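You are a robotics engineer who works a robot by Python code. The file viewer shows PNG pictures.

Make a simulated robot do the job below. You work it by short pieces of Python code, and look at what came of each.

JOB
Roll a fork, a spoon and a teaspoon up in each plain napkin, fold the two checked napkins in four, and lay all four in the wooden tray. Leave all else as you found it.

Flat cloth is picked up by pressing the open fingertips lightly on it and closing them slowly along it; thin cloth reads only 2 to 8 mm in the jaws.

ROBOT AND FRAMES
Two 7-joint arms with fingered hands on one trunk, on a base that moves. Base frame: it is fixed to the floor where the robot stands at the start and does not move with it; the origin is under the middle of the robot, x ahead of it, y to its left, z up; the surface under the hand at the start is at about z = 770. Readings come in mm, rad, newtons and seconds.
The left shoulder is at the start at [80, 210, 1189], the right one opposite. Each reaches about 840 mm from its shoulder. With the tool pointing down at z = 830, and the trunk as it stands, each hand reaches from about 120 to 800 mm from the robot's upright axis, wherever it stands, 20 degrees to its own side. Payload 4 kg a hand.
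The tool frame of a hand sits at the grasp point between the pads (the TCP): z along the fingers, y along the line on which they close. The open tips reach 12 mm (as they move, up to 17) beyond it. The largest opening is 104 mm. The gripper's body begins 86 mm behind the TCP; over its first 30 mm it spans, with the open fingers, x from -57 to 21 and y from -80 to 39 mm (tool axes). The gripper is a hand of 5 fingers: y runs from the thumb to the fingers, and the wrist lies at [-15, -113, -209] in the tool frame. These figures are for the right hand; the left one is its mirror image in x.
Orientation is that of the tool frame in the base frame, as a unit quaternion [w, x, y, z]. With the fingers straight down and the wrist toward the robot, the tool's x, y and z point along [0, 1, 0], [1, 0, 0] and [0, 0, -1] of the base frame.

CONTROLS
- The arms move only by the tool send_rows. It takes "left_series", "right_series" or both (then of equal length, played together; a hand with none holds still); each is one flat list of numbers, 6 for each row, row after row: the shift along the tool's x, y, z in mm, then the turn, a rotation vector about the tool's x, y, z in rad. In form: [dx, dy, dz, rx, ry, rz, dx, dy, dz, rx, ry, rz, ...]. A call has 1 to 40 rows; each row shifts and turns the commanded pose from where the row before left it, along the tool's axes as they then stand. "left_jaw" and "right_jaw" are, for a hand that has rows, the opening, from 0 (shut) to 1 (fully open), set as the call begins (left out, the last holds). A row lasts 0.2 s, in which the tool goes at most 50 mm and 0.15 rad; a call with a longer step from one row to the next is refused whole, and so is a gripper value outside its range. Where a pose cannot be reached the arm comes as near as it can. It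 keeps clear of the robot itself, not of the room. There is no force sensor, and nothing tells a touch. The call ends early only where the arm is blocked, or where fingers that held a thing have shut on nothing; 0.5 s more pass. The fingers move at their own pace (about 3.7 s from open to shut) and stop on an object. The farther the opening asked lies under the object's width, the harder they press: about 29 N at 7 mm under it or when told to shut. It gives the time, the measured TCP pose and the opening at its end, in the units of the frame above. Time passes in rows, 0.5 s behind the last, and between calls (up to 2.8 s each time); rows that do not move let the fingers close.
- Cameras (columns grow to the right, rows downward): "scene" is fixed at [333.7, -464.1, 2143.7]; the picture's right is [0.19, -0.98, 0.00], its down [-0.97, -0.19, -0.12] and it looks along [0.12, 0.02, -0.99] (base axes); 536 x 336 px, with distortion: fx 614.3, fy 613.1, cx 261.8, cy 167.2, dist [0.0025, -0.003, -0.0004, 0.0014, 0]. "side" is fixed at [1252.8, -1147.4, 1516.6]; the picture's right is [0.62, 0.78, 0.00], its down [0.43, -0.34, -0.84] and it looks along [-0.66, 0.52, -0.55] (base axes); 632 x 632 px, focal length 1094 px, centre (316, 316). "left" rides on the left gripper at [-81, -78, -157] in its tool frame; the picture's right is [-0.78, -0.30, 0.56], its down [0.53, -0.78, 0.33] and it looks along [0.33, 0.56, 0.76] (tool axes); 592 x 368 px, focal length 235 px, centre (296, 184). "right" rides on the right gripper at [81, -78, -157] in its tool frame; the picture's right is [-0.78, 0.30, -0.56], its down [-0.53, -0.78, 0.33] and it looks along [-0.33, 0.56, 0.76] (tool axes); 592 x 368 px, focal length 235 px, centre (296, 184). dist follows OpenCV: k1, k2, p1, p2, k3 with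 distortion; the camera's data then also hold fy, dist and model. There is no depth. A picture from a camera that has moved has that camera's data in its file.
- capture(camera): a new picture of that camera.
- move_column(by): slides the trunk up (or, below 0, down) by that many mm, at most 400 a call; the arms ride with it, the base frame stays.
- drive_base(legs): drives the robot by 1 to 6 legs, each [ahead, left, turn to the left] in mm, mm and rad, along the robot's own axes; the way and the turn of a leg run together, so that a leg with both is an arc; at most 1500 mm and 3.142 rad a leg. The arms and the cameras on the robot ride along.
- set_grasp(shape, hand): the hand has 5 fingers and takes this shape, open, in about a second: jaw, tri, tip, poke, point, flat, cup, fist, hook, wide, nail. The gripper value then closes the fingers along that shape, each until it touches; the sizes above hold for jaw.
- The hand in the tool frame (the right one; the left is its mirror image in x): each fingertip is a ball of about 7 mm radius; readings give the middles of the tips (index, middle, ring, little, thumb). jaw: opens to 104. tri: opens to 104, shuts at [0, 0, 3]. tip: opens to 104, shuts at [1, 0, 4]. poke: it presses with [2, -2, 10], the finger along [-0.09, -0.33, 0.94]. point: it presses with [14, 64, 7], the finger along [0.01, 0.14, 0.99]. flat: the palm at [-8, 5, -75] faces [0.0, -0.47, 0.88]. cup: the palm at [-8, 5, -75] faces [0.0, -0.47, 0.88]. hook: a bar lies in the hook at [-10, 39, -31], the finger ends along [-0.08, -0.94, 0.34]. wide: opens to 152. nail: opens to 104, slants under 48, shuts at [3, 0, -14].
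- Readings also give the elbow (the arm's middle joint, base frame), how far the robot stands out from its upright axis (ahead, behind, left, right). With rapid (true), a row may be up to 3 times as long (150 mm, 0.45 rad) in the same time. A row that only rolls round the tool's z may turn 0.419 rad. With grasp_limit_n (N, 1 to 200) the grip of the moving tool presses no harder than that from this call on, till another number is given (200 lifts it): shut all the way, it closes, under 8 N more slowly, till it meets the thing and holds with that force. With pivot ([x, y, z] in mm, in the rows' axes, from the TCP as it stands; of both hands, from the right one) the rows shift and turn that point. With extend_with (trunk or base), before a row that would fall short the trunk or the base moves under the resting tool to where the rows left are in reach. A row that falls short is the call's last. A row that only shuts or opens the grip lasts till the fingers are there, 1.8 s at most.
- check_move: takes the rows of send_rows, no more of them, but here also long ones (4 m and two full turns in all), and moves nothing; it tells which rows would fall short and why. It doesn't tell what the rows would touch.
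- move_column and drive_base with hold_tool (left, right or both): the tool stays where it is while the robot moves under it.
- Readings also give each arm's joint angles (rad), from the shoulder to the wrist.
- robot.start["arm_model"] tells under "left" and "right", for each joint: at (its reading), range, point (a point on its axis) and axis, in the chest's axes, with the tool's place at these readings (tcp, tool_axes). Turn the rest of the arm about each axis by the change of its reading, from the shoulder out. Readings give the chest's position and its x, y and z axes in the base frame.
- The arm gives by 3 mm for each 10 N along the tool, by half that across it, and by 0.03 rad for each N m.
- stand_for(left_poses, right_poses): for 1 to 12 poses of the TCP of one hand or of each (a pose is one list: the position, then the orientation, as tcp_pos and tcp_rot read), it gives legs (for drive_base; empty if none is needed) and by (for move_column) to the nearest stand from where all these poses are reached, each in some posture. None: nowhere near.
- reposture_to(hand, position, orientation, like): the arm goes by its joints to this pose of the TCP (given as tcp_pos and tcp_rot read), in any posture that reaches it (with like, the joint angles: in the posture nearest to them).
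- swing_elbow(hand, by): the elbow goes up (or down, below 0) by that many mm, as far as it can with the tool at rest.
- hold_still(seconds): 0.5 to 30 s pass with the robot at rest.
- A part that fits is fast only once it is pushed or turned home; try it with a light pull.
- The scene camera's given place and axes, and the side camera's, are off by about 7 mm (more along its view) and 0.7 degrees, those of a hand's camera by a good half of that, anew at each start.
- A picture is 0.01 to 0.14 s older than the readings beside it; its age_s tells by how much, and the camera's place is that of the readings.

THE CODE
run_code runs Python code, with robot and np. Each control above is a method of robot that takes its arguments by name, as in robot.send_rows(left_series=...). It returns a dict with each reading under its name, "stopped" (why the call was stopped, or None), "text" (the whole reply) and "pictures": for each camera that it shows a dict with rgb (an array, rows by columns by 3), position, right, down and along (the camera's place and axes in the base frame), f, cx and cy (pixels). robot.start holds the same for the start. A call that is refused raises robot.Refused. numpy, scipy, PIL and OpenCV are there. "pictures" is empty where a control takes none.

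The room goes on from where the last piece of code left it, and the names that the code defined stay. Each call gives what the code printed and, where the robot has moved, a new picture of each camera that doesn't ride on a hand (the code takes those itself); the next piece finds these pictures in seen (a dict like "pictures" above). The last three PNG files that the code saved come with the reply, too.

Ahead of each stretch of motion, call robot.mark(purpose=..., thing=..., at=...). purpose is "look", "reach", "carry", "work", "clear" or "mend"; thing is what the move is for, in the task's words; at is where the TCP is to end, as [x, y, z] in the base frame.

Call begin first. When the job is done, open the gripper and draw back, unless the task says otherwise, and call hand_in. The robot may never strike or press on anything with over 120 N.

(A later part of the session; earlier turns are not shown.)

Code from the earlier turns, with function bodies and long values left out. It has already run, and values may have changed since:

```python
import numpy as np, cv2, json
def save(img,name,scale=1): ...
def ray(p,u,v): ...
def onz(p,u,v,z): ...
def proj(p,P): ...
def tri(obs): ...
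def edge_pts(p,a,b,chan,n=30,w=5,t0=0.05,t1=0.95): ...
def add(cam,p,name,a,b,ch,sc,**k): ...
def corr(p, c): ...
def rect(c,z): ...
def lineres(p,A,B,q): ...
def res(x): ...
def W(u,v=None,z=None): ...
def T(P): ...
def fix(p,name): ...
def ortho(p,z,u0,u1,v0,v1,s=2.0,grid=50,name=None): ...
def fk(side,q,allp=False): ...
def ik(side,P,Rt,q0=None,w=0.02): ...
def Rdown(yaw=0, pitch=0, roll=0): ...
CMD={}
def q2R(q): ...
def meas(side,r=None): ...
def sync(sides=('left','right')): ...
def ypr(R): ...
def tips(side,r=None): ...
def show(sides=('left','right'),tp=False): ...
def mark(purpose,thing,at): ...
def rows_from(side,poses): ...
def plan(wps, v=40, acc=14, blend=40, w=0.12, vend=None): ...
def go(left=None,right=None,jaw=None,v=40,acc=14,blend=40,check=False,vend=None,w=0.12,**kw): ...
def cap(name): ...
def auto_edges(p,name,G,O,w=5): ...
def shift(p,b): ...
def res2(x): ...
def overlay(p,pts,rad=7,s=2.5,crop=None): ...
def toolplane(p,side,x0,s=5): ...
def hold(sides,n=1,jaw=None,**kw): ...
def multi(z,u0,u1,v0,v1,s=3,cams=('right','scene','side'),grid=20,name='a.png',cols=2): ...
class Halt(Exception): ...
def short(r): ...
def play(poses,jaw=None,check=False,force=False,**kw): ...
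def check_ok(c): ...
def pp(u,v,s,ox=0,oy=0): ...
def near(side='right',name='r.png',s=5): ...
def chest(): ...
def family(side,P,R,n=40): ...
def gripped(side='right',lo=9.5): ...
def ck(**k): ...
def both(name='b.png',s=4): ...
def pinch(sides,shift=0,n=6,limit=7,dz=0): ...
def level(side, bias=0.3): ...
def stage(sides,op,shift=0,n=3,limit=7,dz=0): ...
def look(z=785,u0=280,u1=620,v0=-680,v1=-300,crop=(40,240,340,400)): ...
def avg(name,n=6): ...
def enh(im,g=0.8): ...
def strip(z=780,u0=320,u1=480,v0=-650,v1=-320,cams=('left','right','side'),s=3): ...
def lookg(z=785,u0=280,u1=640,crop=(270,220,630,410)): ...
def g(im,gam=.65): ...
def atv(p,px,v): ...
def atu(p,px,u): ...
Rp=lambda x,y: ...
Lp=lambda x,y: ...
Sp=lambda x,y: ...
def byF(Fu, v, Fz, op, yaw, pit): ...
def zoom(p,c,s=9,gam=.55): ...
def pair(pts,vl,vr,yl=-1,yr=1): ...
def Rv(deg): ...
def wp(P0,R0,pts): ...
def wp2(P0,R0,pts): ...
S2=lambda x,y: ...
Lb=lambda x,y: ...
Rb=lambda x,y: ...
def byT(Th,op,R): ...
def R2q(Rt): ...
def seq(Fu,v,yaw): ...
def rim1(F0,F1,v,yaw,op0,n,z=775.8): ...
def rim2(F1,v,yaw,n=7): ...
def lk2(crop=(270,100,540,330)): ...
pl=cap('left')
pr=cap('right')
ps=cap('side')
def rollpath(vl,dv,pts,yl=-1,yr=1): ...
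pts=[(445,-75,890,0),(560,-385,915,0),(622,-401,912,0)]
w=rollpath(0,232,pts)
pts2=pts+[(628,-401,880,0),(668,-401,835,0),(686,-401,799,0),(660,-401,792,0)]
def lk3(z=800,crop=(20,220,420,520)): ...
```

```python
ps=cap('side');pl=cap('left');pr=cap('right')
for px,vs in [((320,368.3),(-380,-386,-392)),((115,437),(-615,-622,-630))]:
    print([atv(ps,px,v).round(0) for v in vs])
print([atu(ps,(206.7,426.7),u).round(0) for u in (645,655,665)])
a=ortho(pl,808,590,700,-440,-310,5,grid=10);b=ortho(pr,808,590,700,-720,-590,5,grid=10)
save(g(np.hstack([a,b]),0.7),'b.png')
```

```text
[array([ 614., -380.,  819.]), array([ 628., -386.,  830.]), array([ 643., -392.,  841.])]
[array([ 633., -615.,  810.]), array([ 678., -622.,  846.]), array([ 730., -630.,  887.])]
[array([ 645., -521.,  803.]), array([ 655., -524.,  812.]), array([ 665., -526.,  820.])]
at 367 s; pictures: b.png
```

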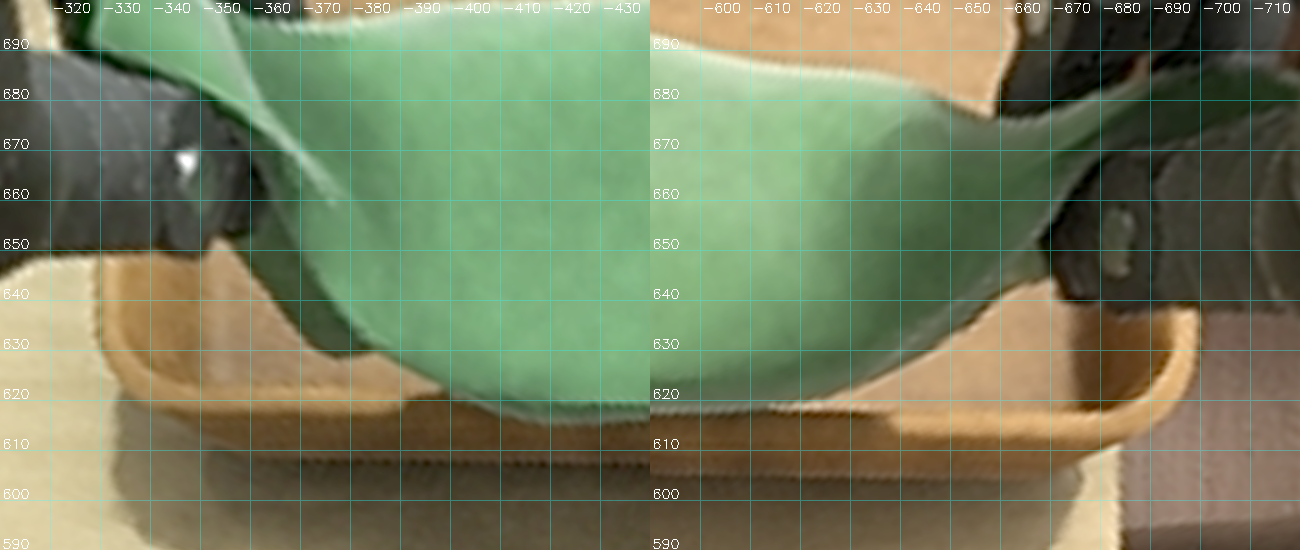

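```python
pts=[(634,-401,903,0),(636,-401,878,0),(672,-401,845,0),(698,-401,812,0)]
go(**rollpath(0,232,pts),v=12,acc=5,blend=18)
show()
lk3(crop=(20,280,420,580))
```

```text
t 370.2 stopped None chest [  24. -322. 1189.]
  left [ 699.7 -402.4  813.1] [-0.6 -0.1 -0.1] err [ 1.7 -1.4  1.1] [ 0.4 -0.1 -0.1] open 3.4 q [-0.48  1.09 -0.2   0.39 -0.21 -0.94  0.69]
  right [ 699.2 -633.1  811.2] [1.1 0.1 0.1] err [ 1.2 -0.1 -0.8] [0.1 0.1 0.1] open 0.0 q [ 0.2   0.8   0.12  0.9   0.12 -1.08 -0.34]
at 370 s; pictures: scene, side, b.png, d.png, a.png
```

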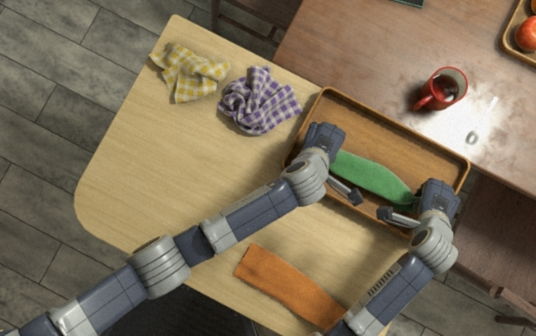

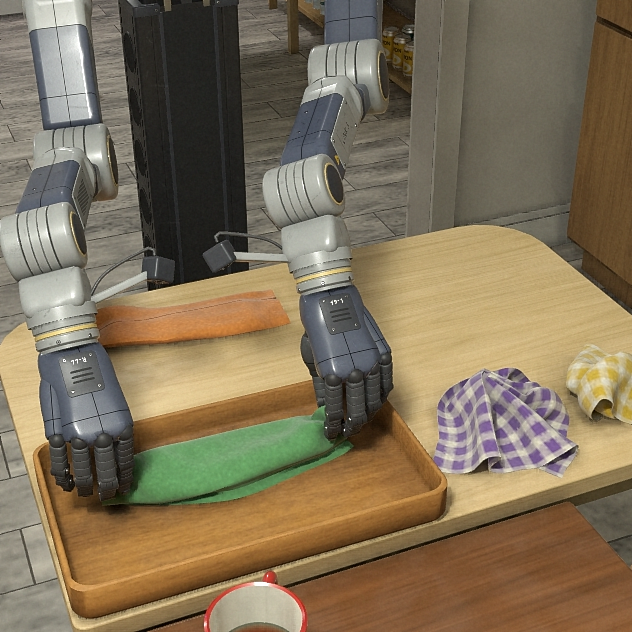

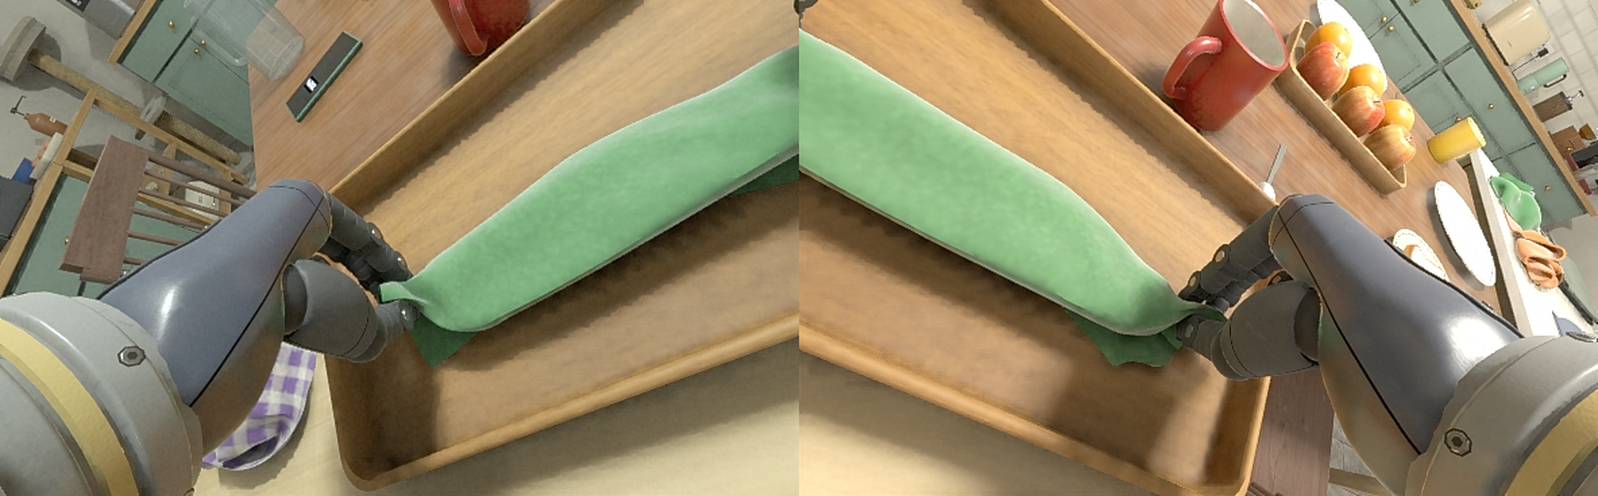

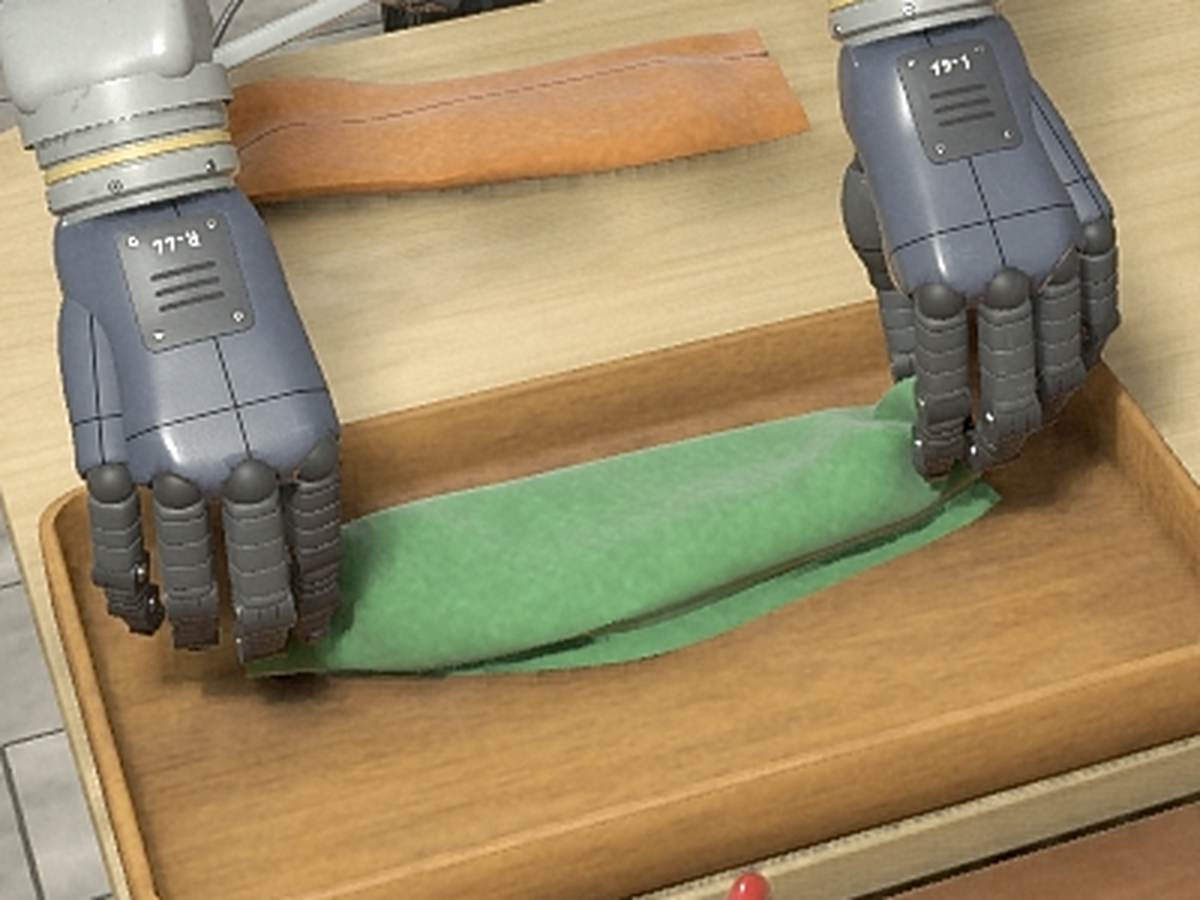

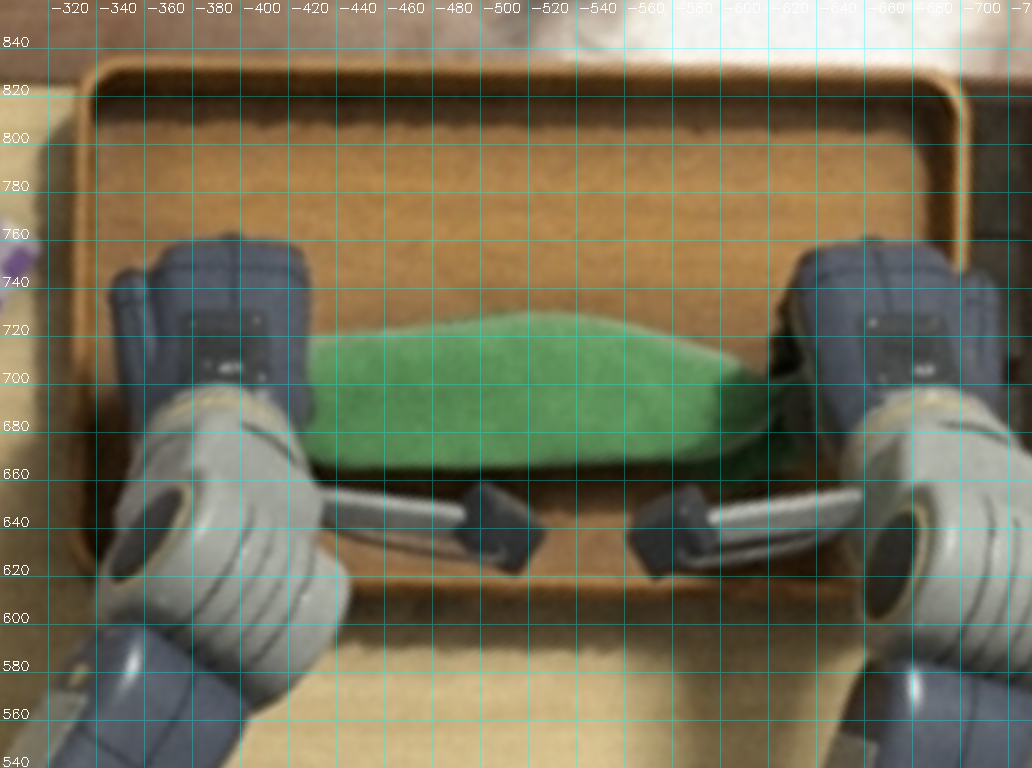

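```python
ps=avg('side',3);pl=avg('left',3);pr=avg('right',3)
print(T(onz(ps,353.3,445.7,781)).round(0),T(onz(ps,230,500,781)).round(0),T(onz(ps,102,505,790)).round(0))
a=ortho(pl,779,620,760,-520,-360,4,grid=20);b=ortho(pr,779,620,760,-680,-520,4,grid=20)
save(g(np.hstack([a,b]),0.45),'b.png')
save(np.vstack([zoom(ps,(220,400,380,490),8,.6),zoom(ps,(85,450,245,525),8,.6)]),'d.png')
```

```text
[ 707. -381.  781.] [ 737. -527.  781.] [ 706. -647.  790.]
at 370 s; pictures: b.png, d.png
```

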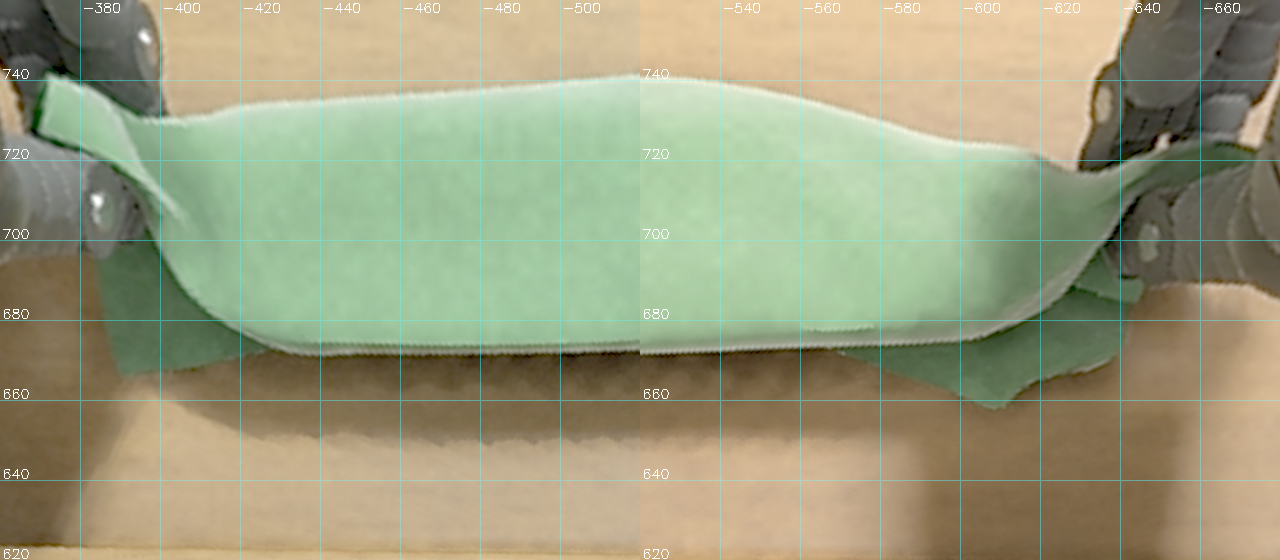

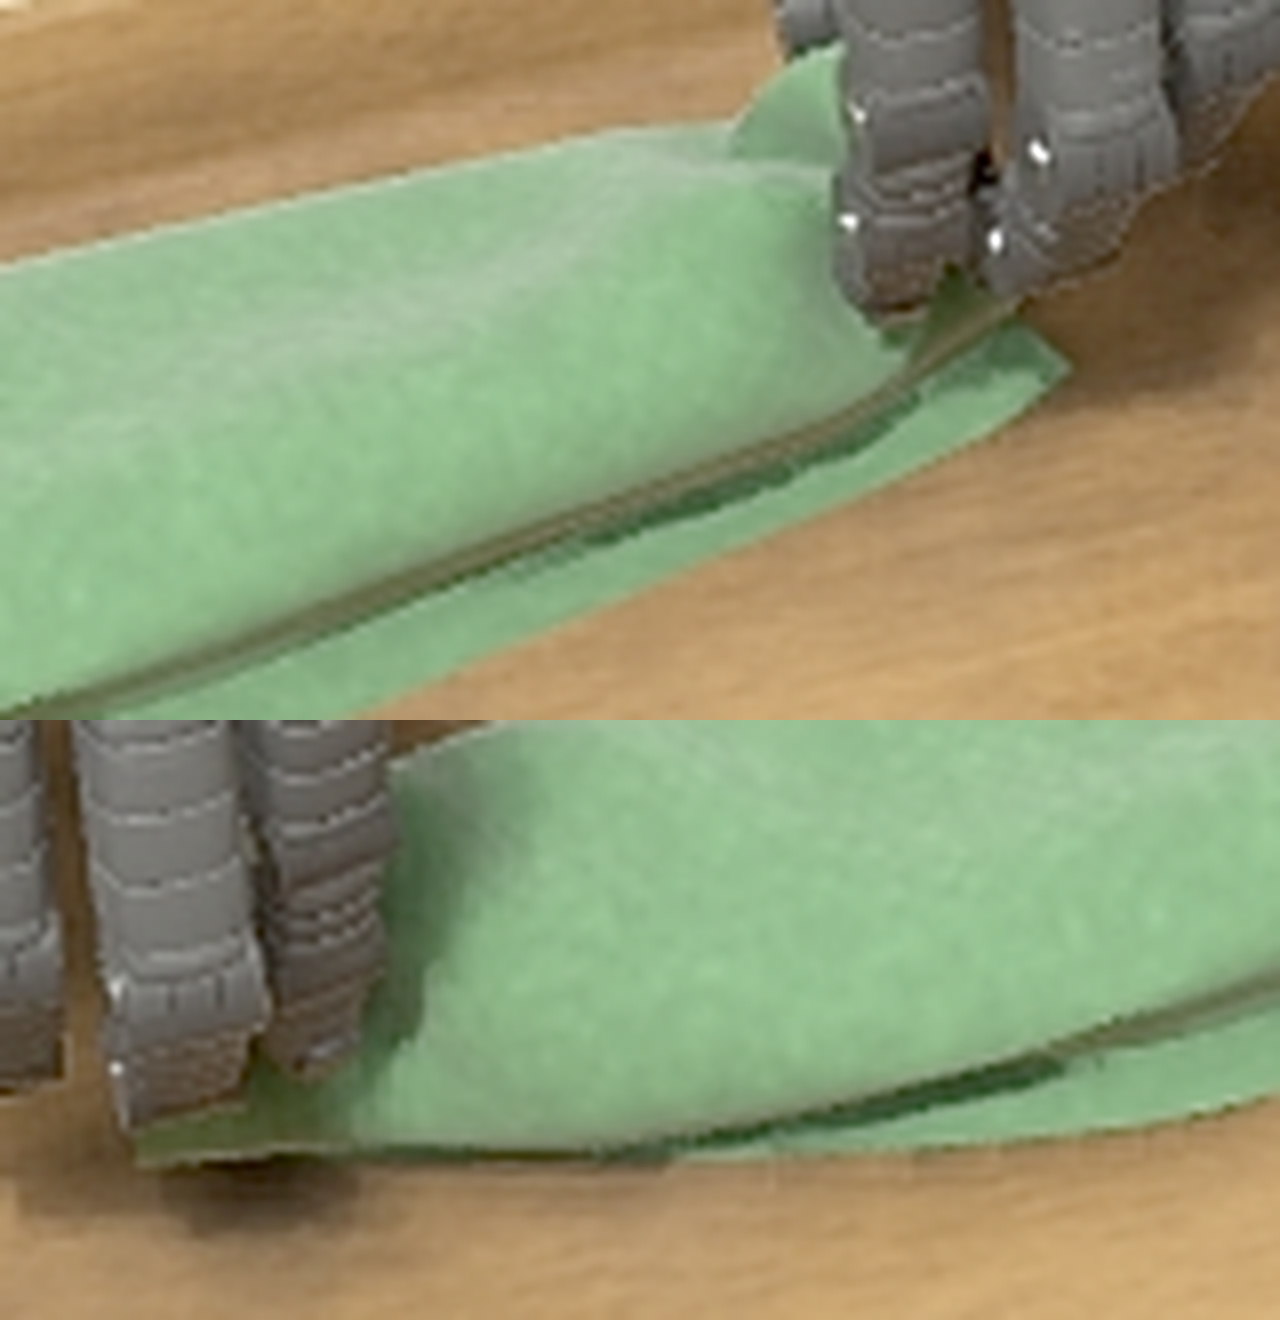

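```python
mark('mend','green roll: tail under it',(690,-401,803))
pts=[(682,-401,865,0),(635,-401,918,0),(568,-401,914,0),(564,-401,878,0)]
go(**rollpath(0,232,pts),v=24,acc=8,blend=25)
show()
lk3(crop=(20,240,420,540))
```

```text
t 373.0 stopped None chest [  23. -322. 1189.]
  left [ 565.  -402.6  878.8] [-0.6 -0.1 -0.1] err [ 1.  -1.6  0.8] [ 0.4 -0.1 -0.1] open 3.4 q [-0.53  0.72 -0.24  1.29 -0.26 -1.49  0.68]
  right [ 564.9 -633.6  876.4] [1.1 0.1 0.1] err [ 0.9 -0.6 -1.6] [0.1 0.1 0.1] open 0.0 q [ 0.23  0.48  0.14  1.64  0.17 -1.51 -0.35]
at 374 s; pictures: scene, side, b.png, d.png, a.png
```

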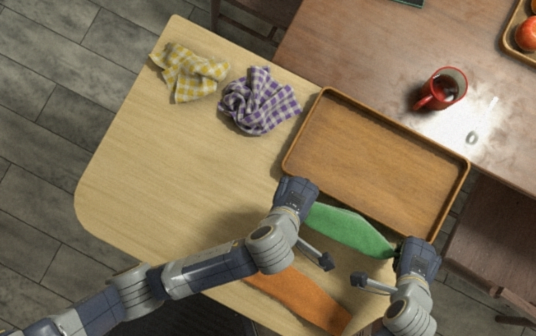

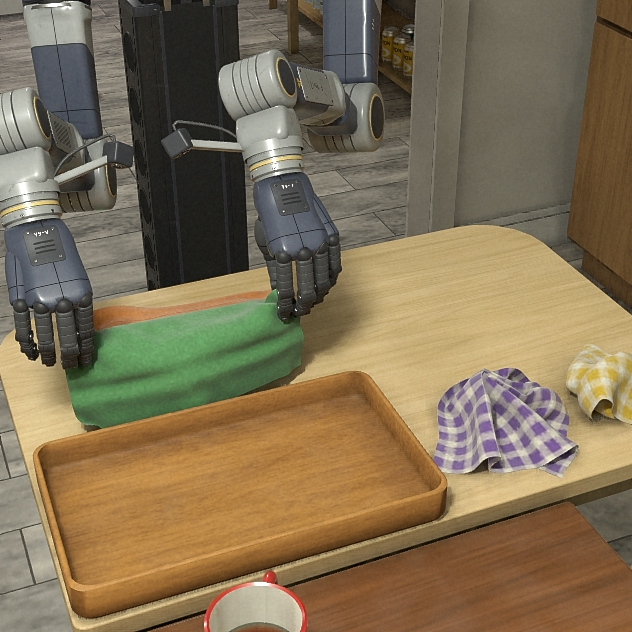

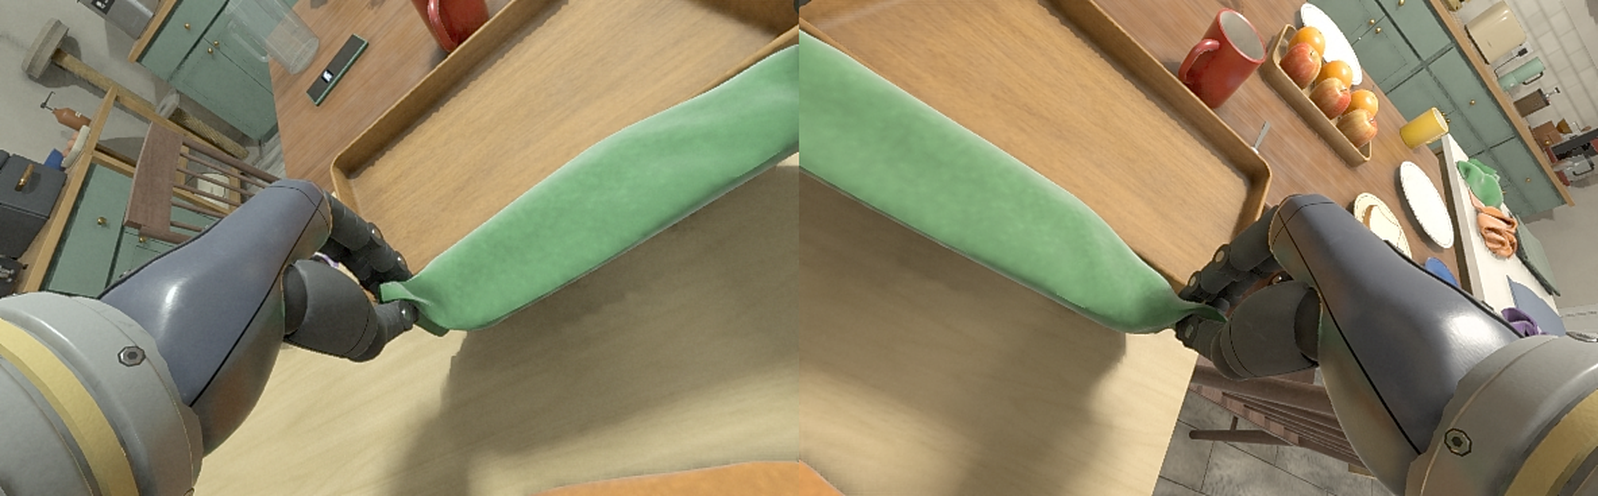

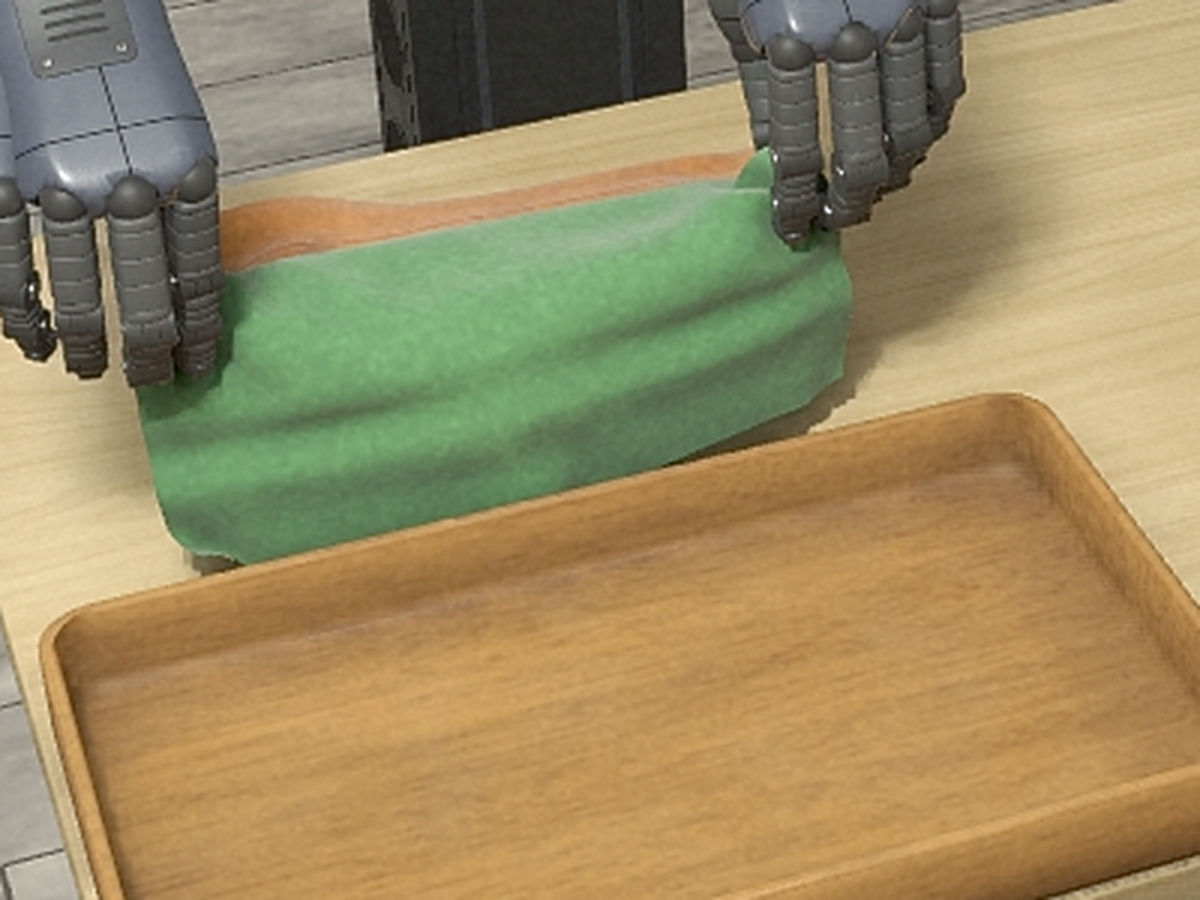

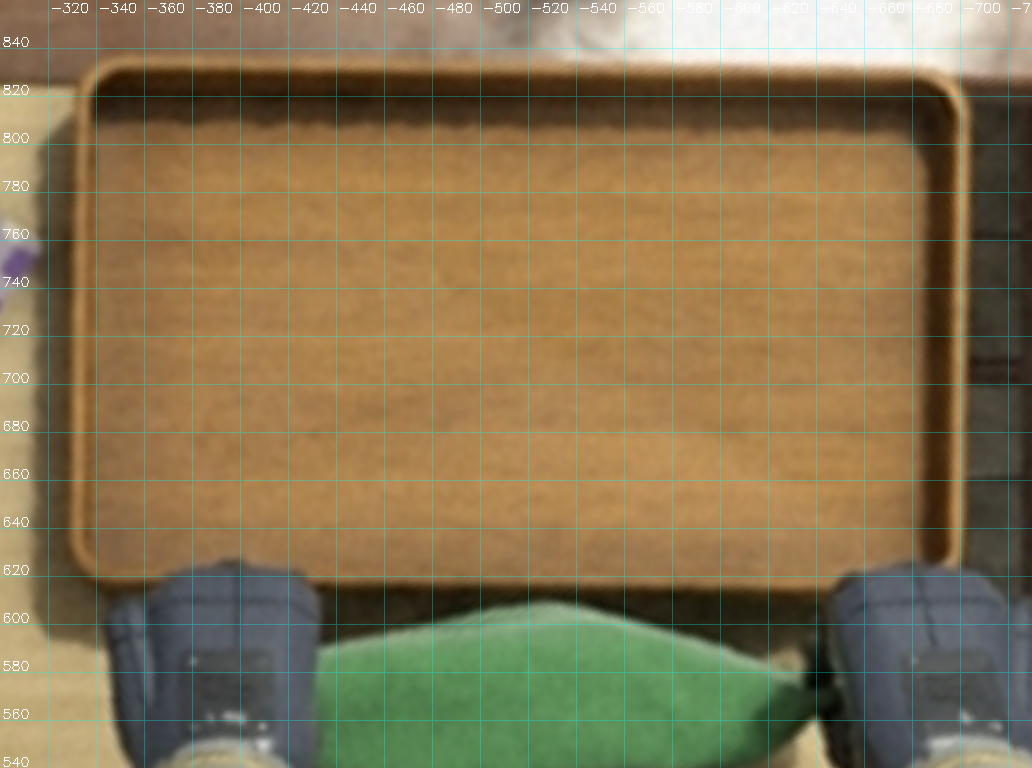

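```python
mark('carry','green roll into the tray',(678,-401,800))
pts=[(605,-401,860,0),(645,-401,836,0),(672,-401,816,0),(680,-401,800,0)]
go(**rollpath(0,232,pts),v=13,acc=5,blend=18)
show()
lk3(crop=(20,280,420,580))
pl=avg('left',2);pr=avg('right',2)
a=ortho(pl,790,600,740,-520,-360,4,grid=20);b=ortho(pr,790,600,740,-680,-520,4,grid=20)
save(g(np.hstack([a,b]),0.5),'a.png')
```

```text
t 376.9 stopped None chest [  24. -322. 1189.]
  left [ 681.9 -402.3  801.4] [-0.6 -0.1 -0.1] err [ 1.9 -1.3  1.4] [ 0.4 -0.1 -0.1] open 3.4 q [-0.48  1.   -0.2   0.52 -0.23 -0.98  0.7 ]
  right [ 681.3 -633.4  799.1] [1.1 0.1 0.1] err [ 1.3 -0.4 -0.9] [0.1 0.1 0.1] open 0.0 q [ 0.2   0.73  0.12  0.98  0.13 -1.09 -0.35]
at 377 s; pictures: scene, side, b.png, d.png, a.png
```

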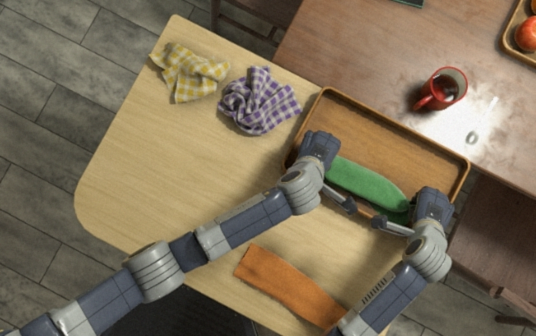

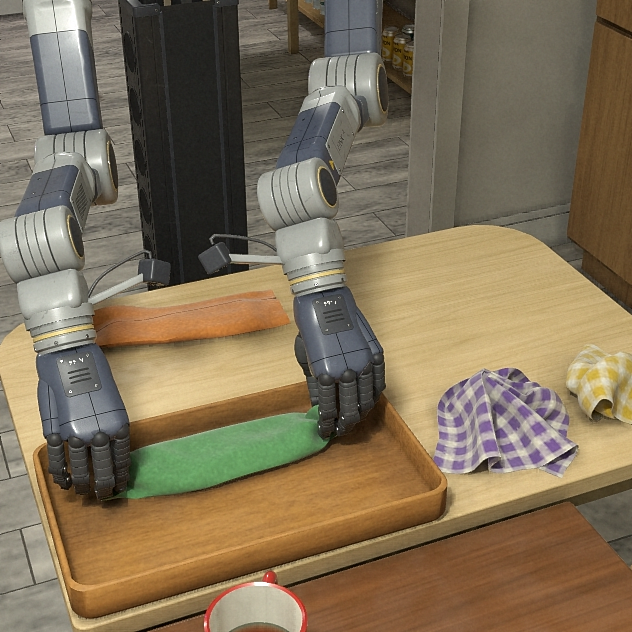

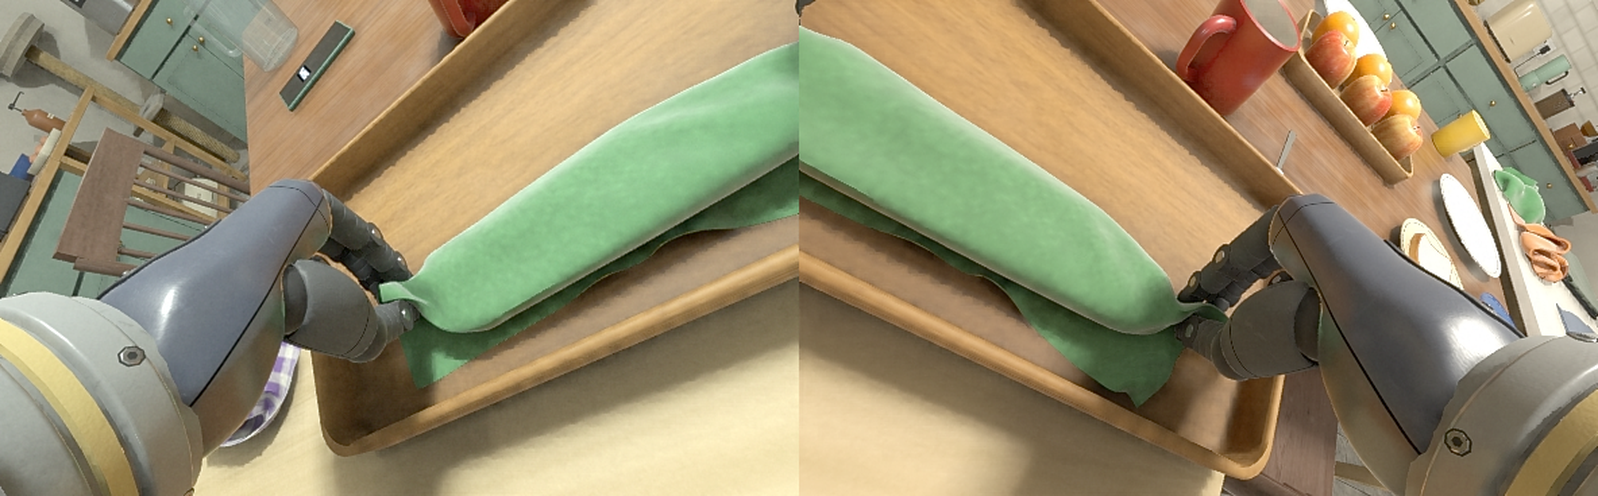

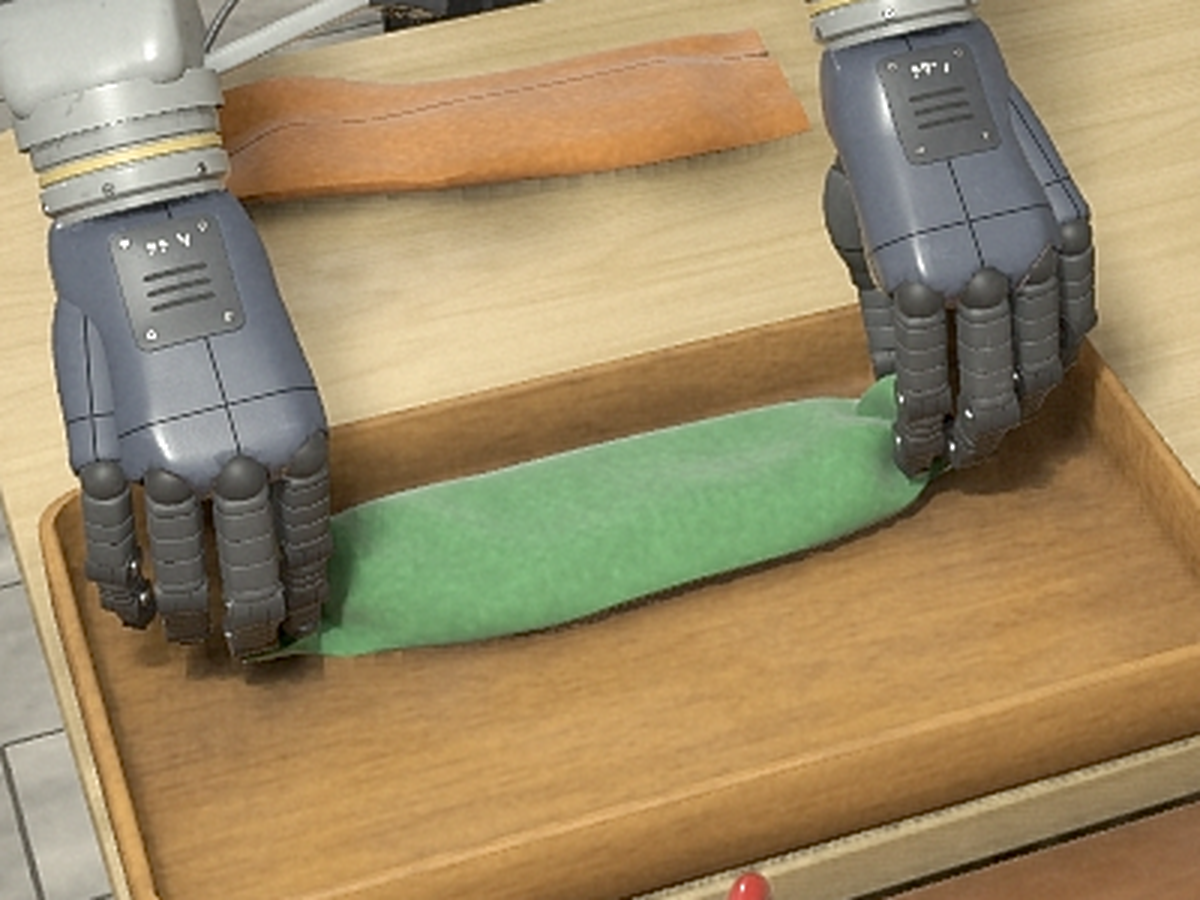

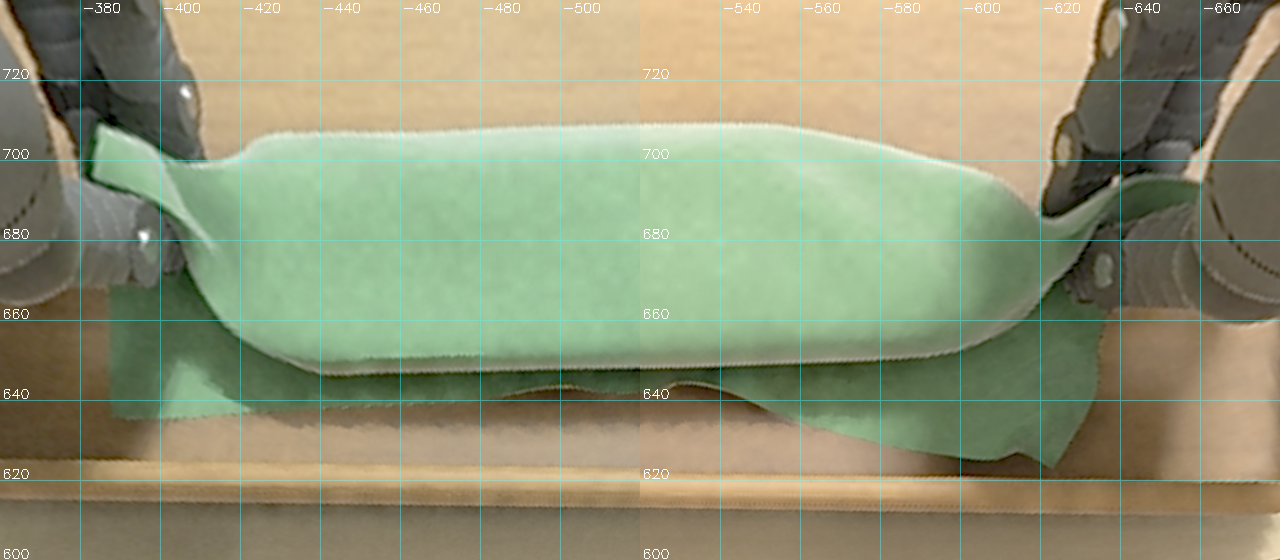

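```python
pts=[(677,-401,794,0),(662,-401,793,0)]
go(**rollpath(0,232,pts),v=7,acc=4,blend=4)
mark('clear','green roll',(675,-400,850))
play({s:[(CMD[s][0]+np.array([du,0,dz]),CMD[s][1]) for du,dz in ((2,0),(4,0),(7,1),(9,3),(10,10),(10,25),(10,45))] for s in ('left','right')},jaw={'left':44,'right':44})
show()
lk3(crop=(20,280,420,580))
```

```text
t 380.0 stopped None chest [  24. -322. 1189.]
  left [ 673.3 -402.2  840.1] [-0.6 -0.1 -0.1] err [ 1.3 -1.2  2.1] [ 0.4 -0.1 -0.1] open 42.0 q [-0.48  0.98 -0.19  0.69 -0.22 -1.12  0.66]
  right [ 672.6 -632.9  837.1] [ 1.1  0.2 -0. ] err [ 0.6  0.1 -0.9] [ 0.1  0.2 -0. ] open 43.4 q [ 0.2   0.73  0.11  1.1   0.13 -1.21 -0.33]
at 380 s; pictures: scene, side, b.png, d.png, a.png
```

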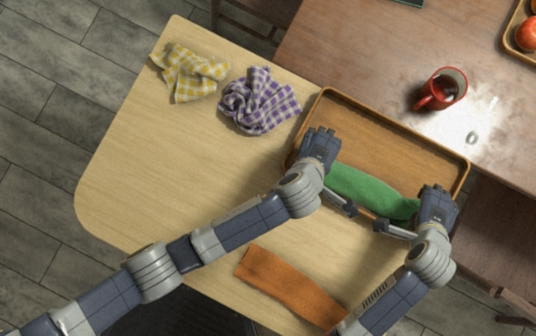

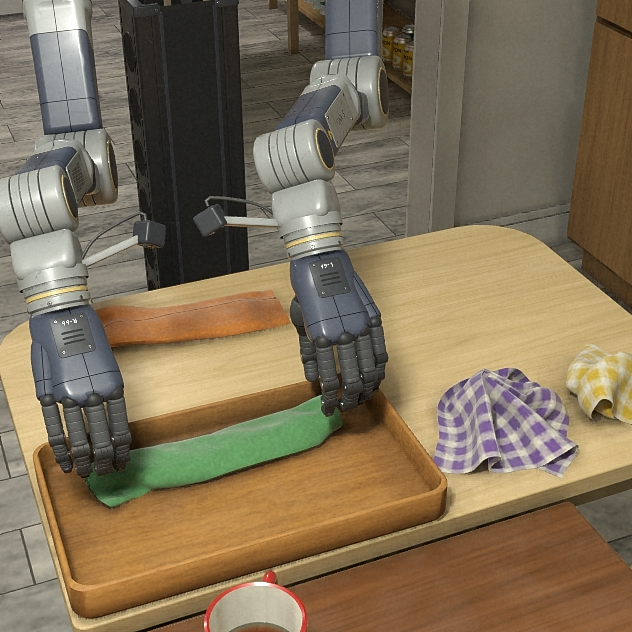

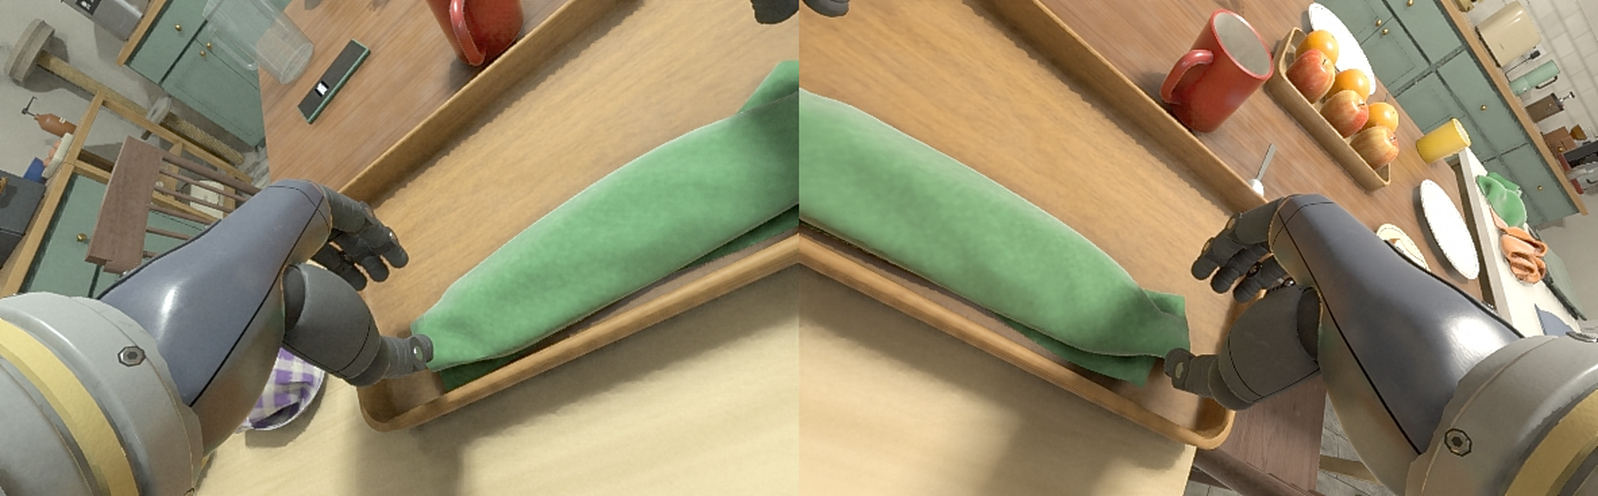

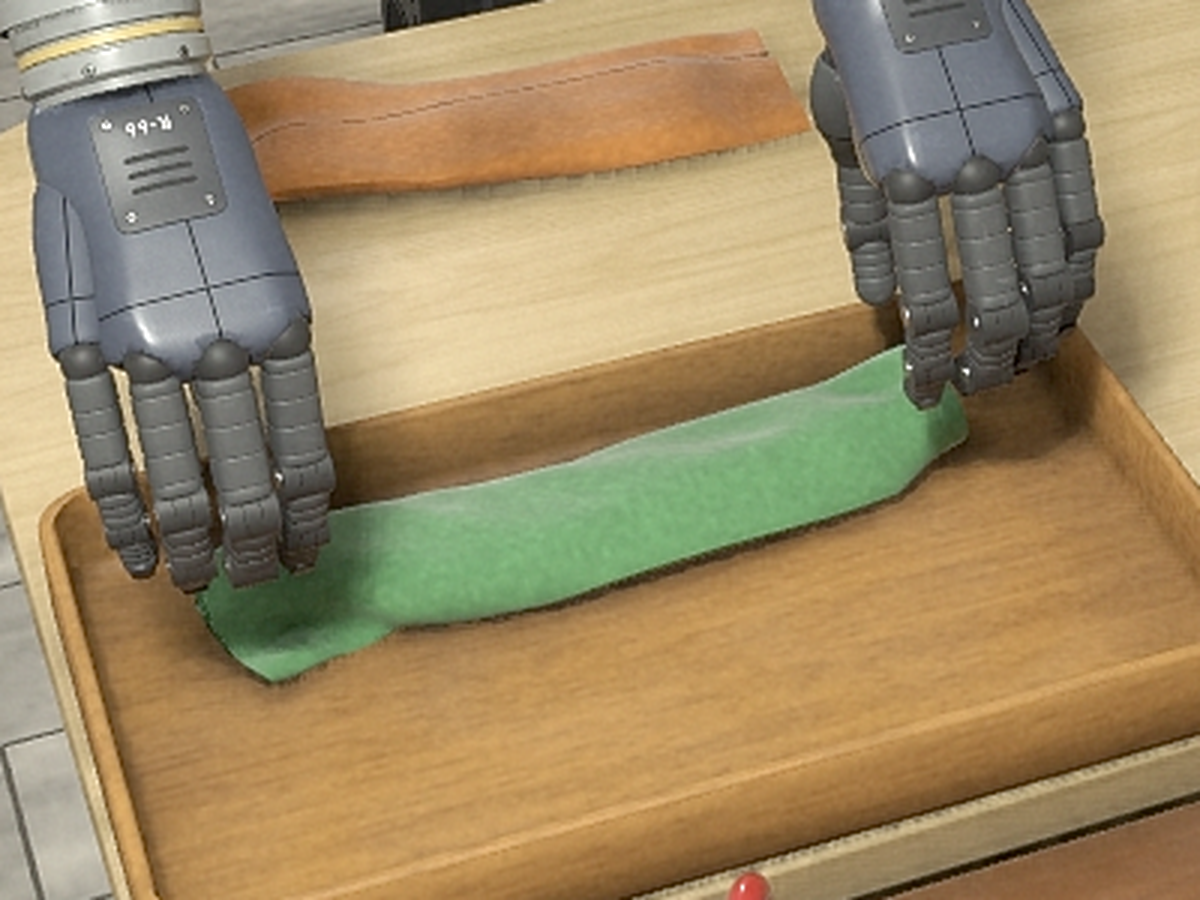

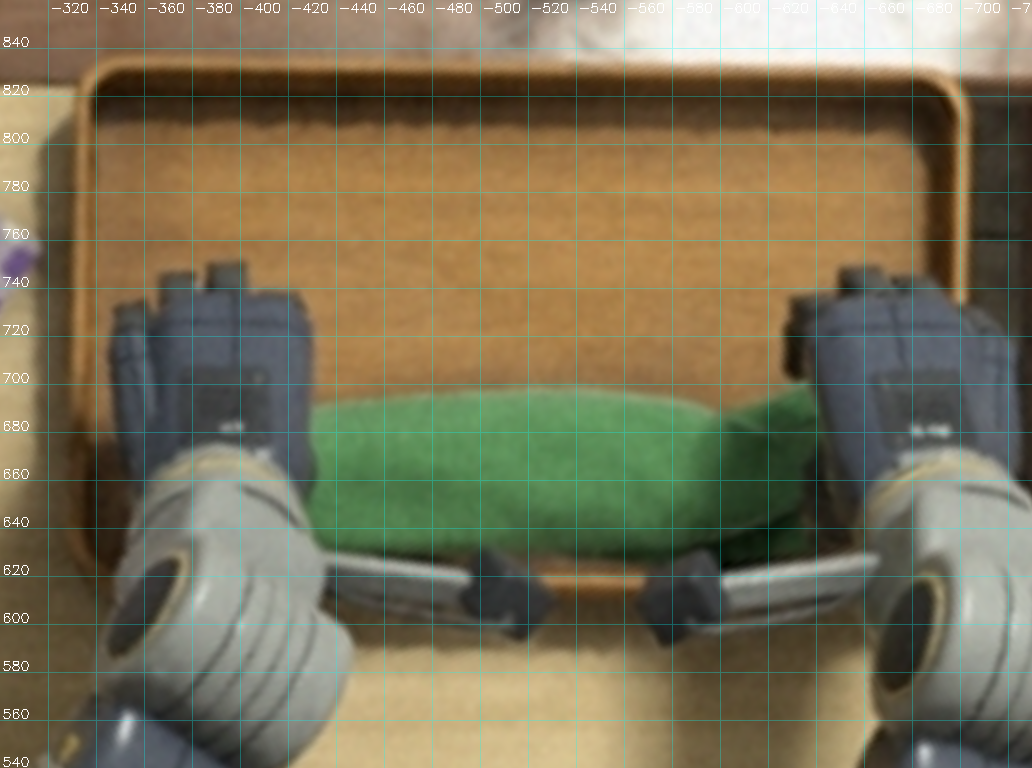

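```python
mark('reach','orange napkin outer flap',(372,-372,840))
w=dict(left=[((640,-400,865),Rdown(-1,0)),((372,-372,850),Rdown(-1,0))],right=[((640,-630,865),Rdown(1,0)),((362,-600,850),Rdown(1,0))])
print(ck(**w,v=40))
go(**w,v=40)
show()
pl=avg('left',3);pr=avg('right',3);ps=avg('side',3)
a=ortho(pl,780,320,480,-490,-330,4.5,grid=20);b=ortho(pr,780,320,480,-650,-490,4.5,grid=20)
save(g(np.hstack([a,b]),0.8),'a.png')
save(np.hstack([pl['rgb'],pr['rgb']]),'b.png',1.35)
save(zoom(ps,(50,270,310,370),6,.9),'d.png')
```

```text
(10, ['every row is in reach'])
t 382.4 stopped None chest [  22. -322. 1189.]
  left [ 373.1 -373.1  850.4] [-0.7 -0.2 -0.1] err [ 1.1 -1.1  0.4] [ 0.3 -0.2 -0.1] open 42.0 q [-0.65  0.23 -0.4   1.88 -0.46 -1.71  0.88]
  right [ 362.3 -600.6  849.4] [1. 0. 0.] err [ 0.3 -0.6 -0.6] [0. 0. 0.] open 43.4 q [ 0.29 -0.23  0.22  2.28  0.34 -1.47 -0.43]
at 382 s; pictures: scene, side, a.png, b.png, d.png
```

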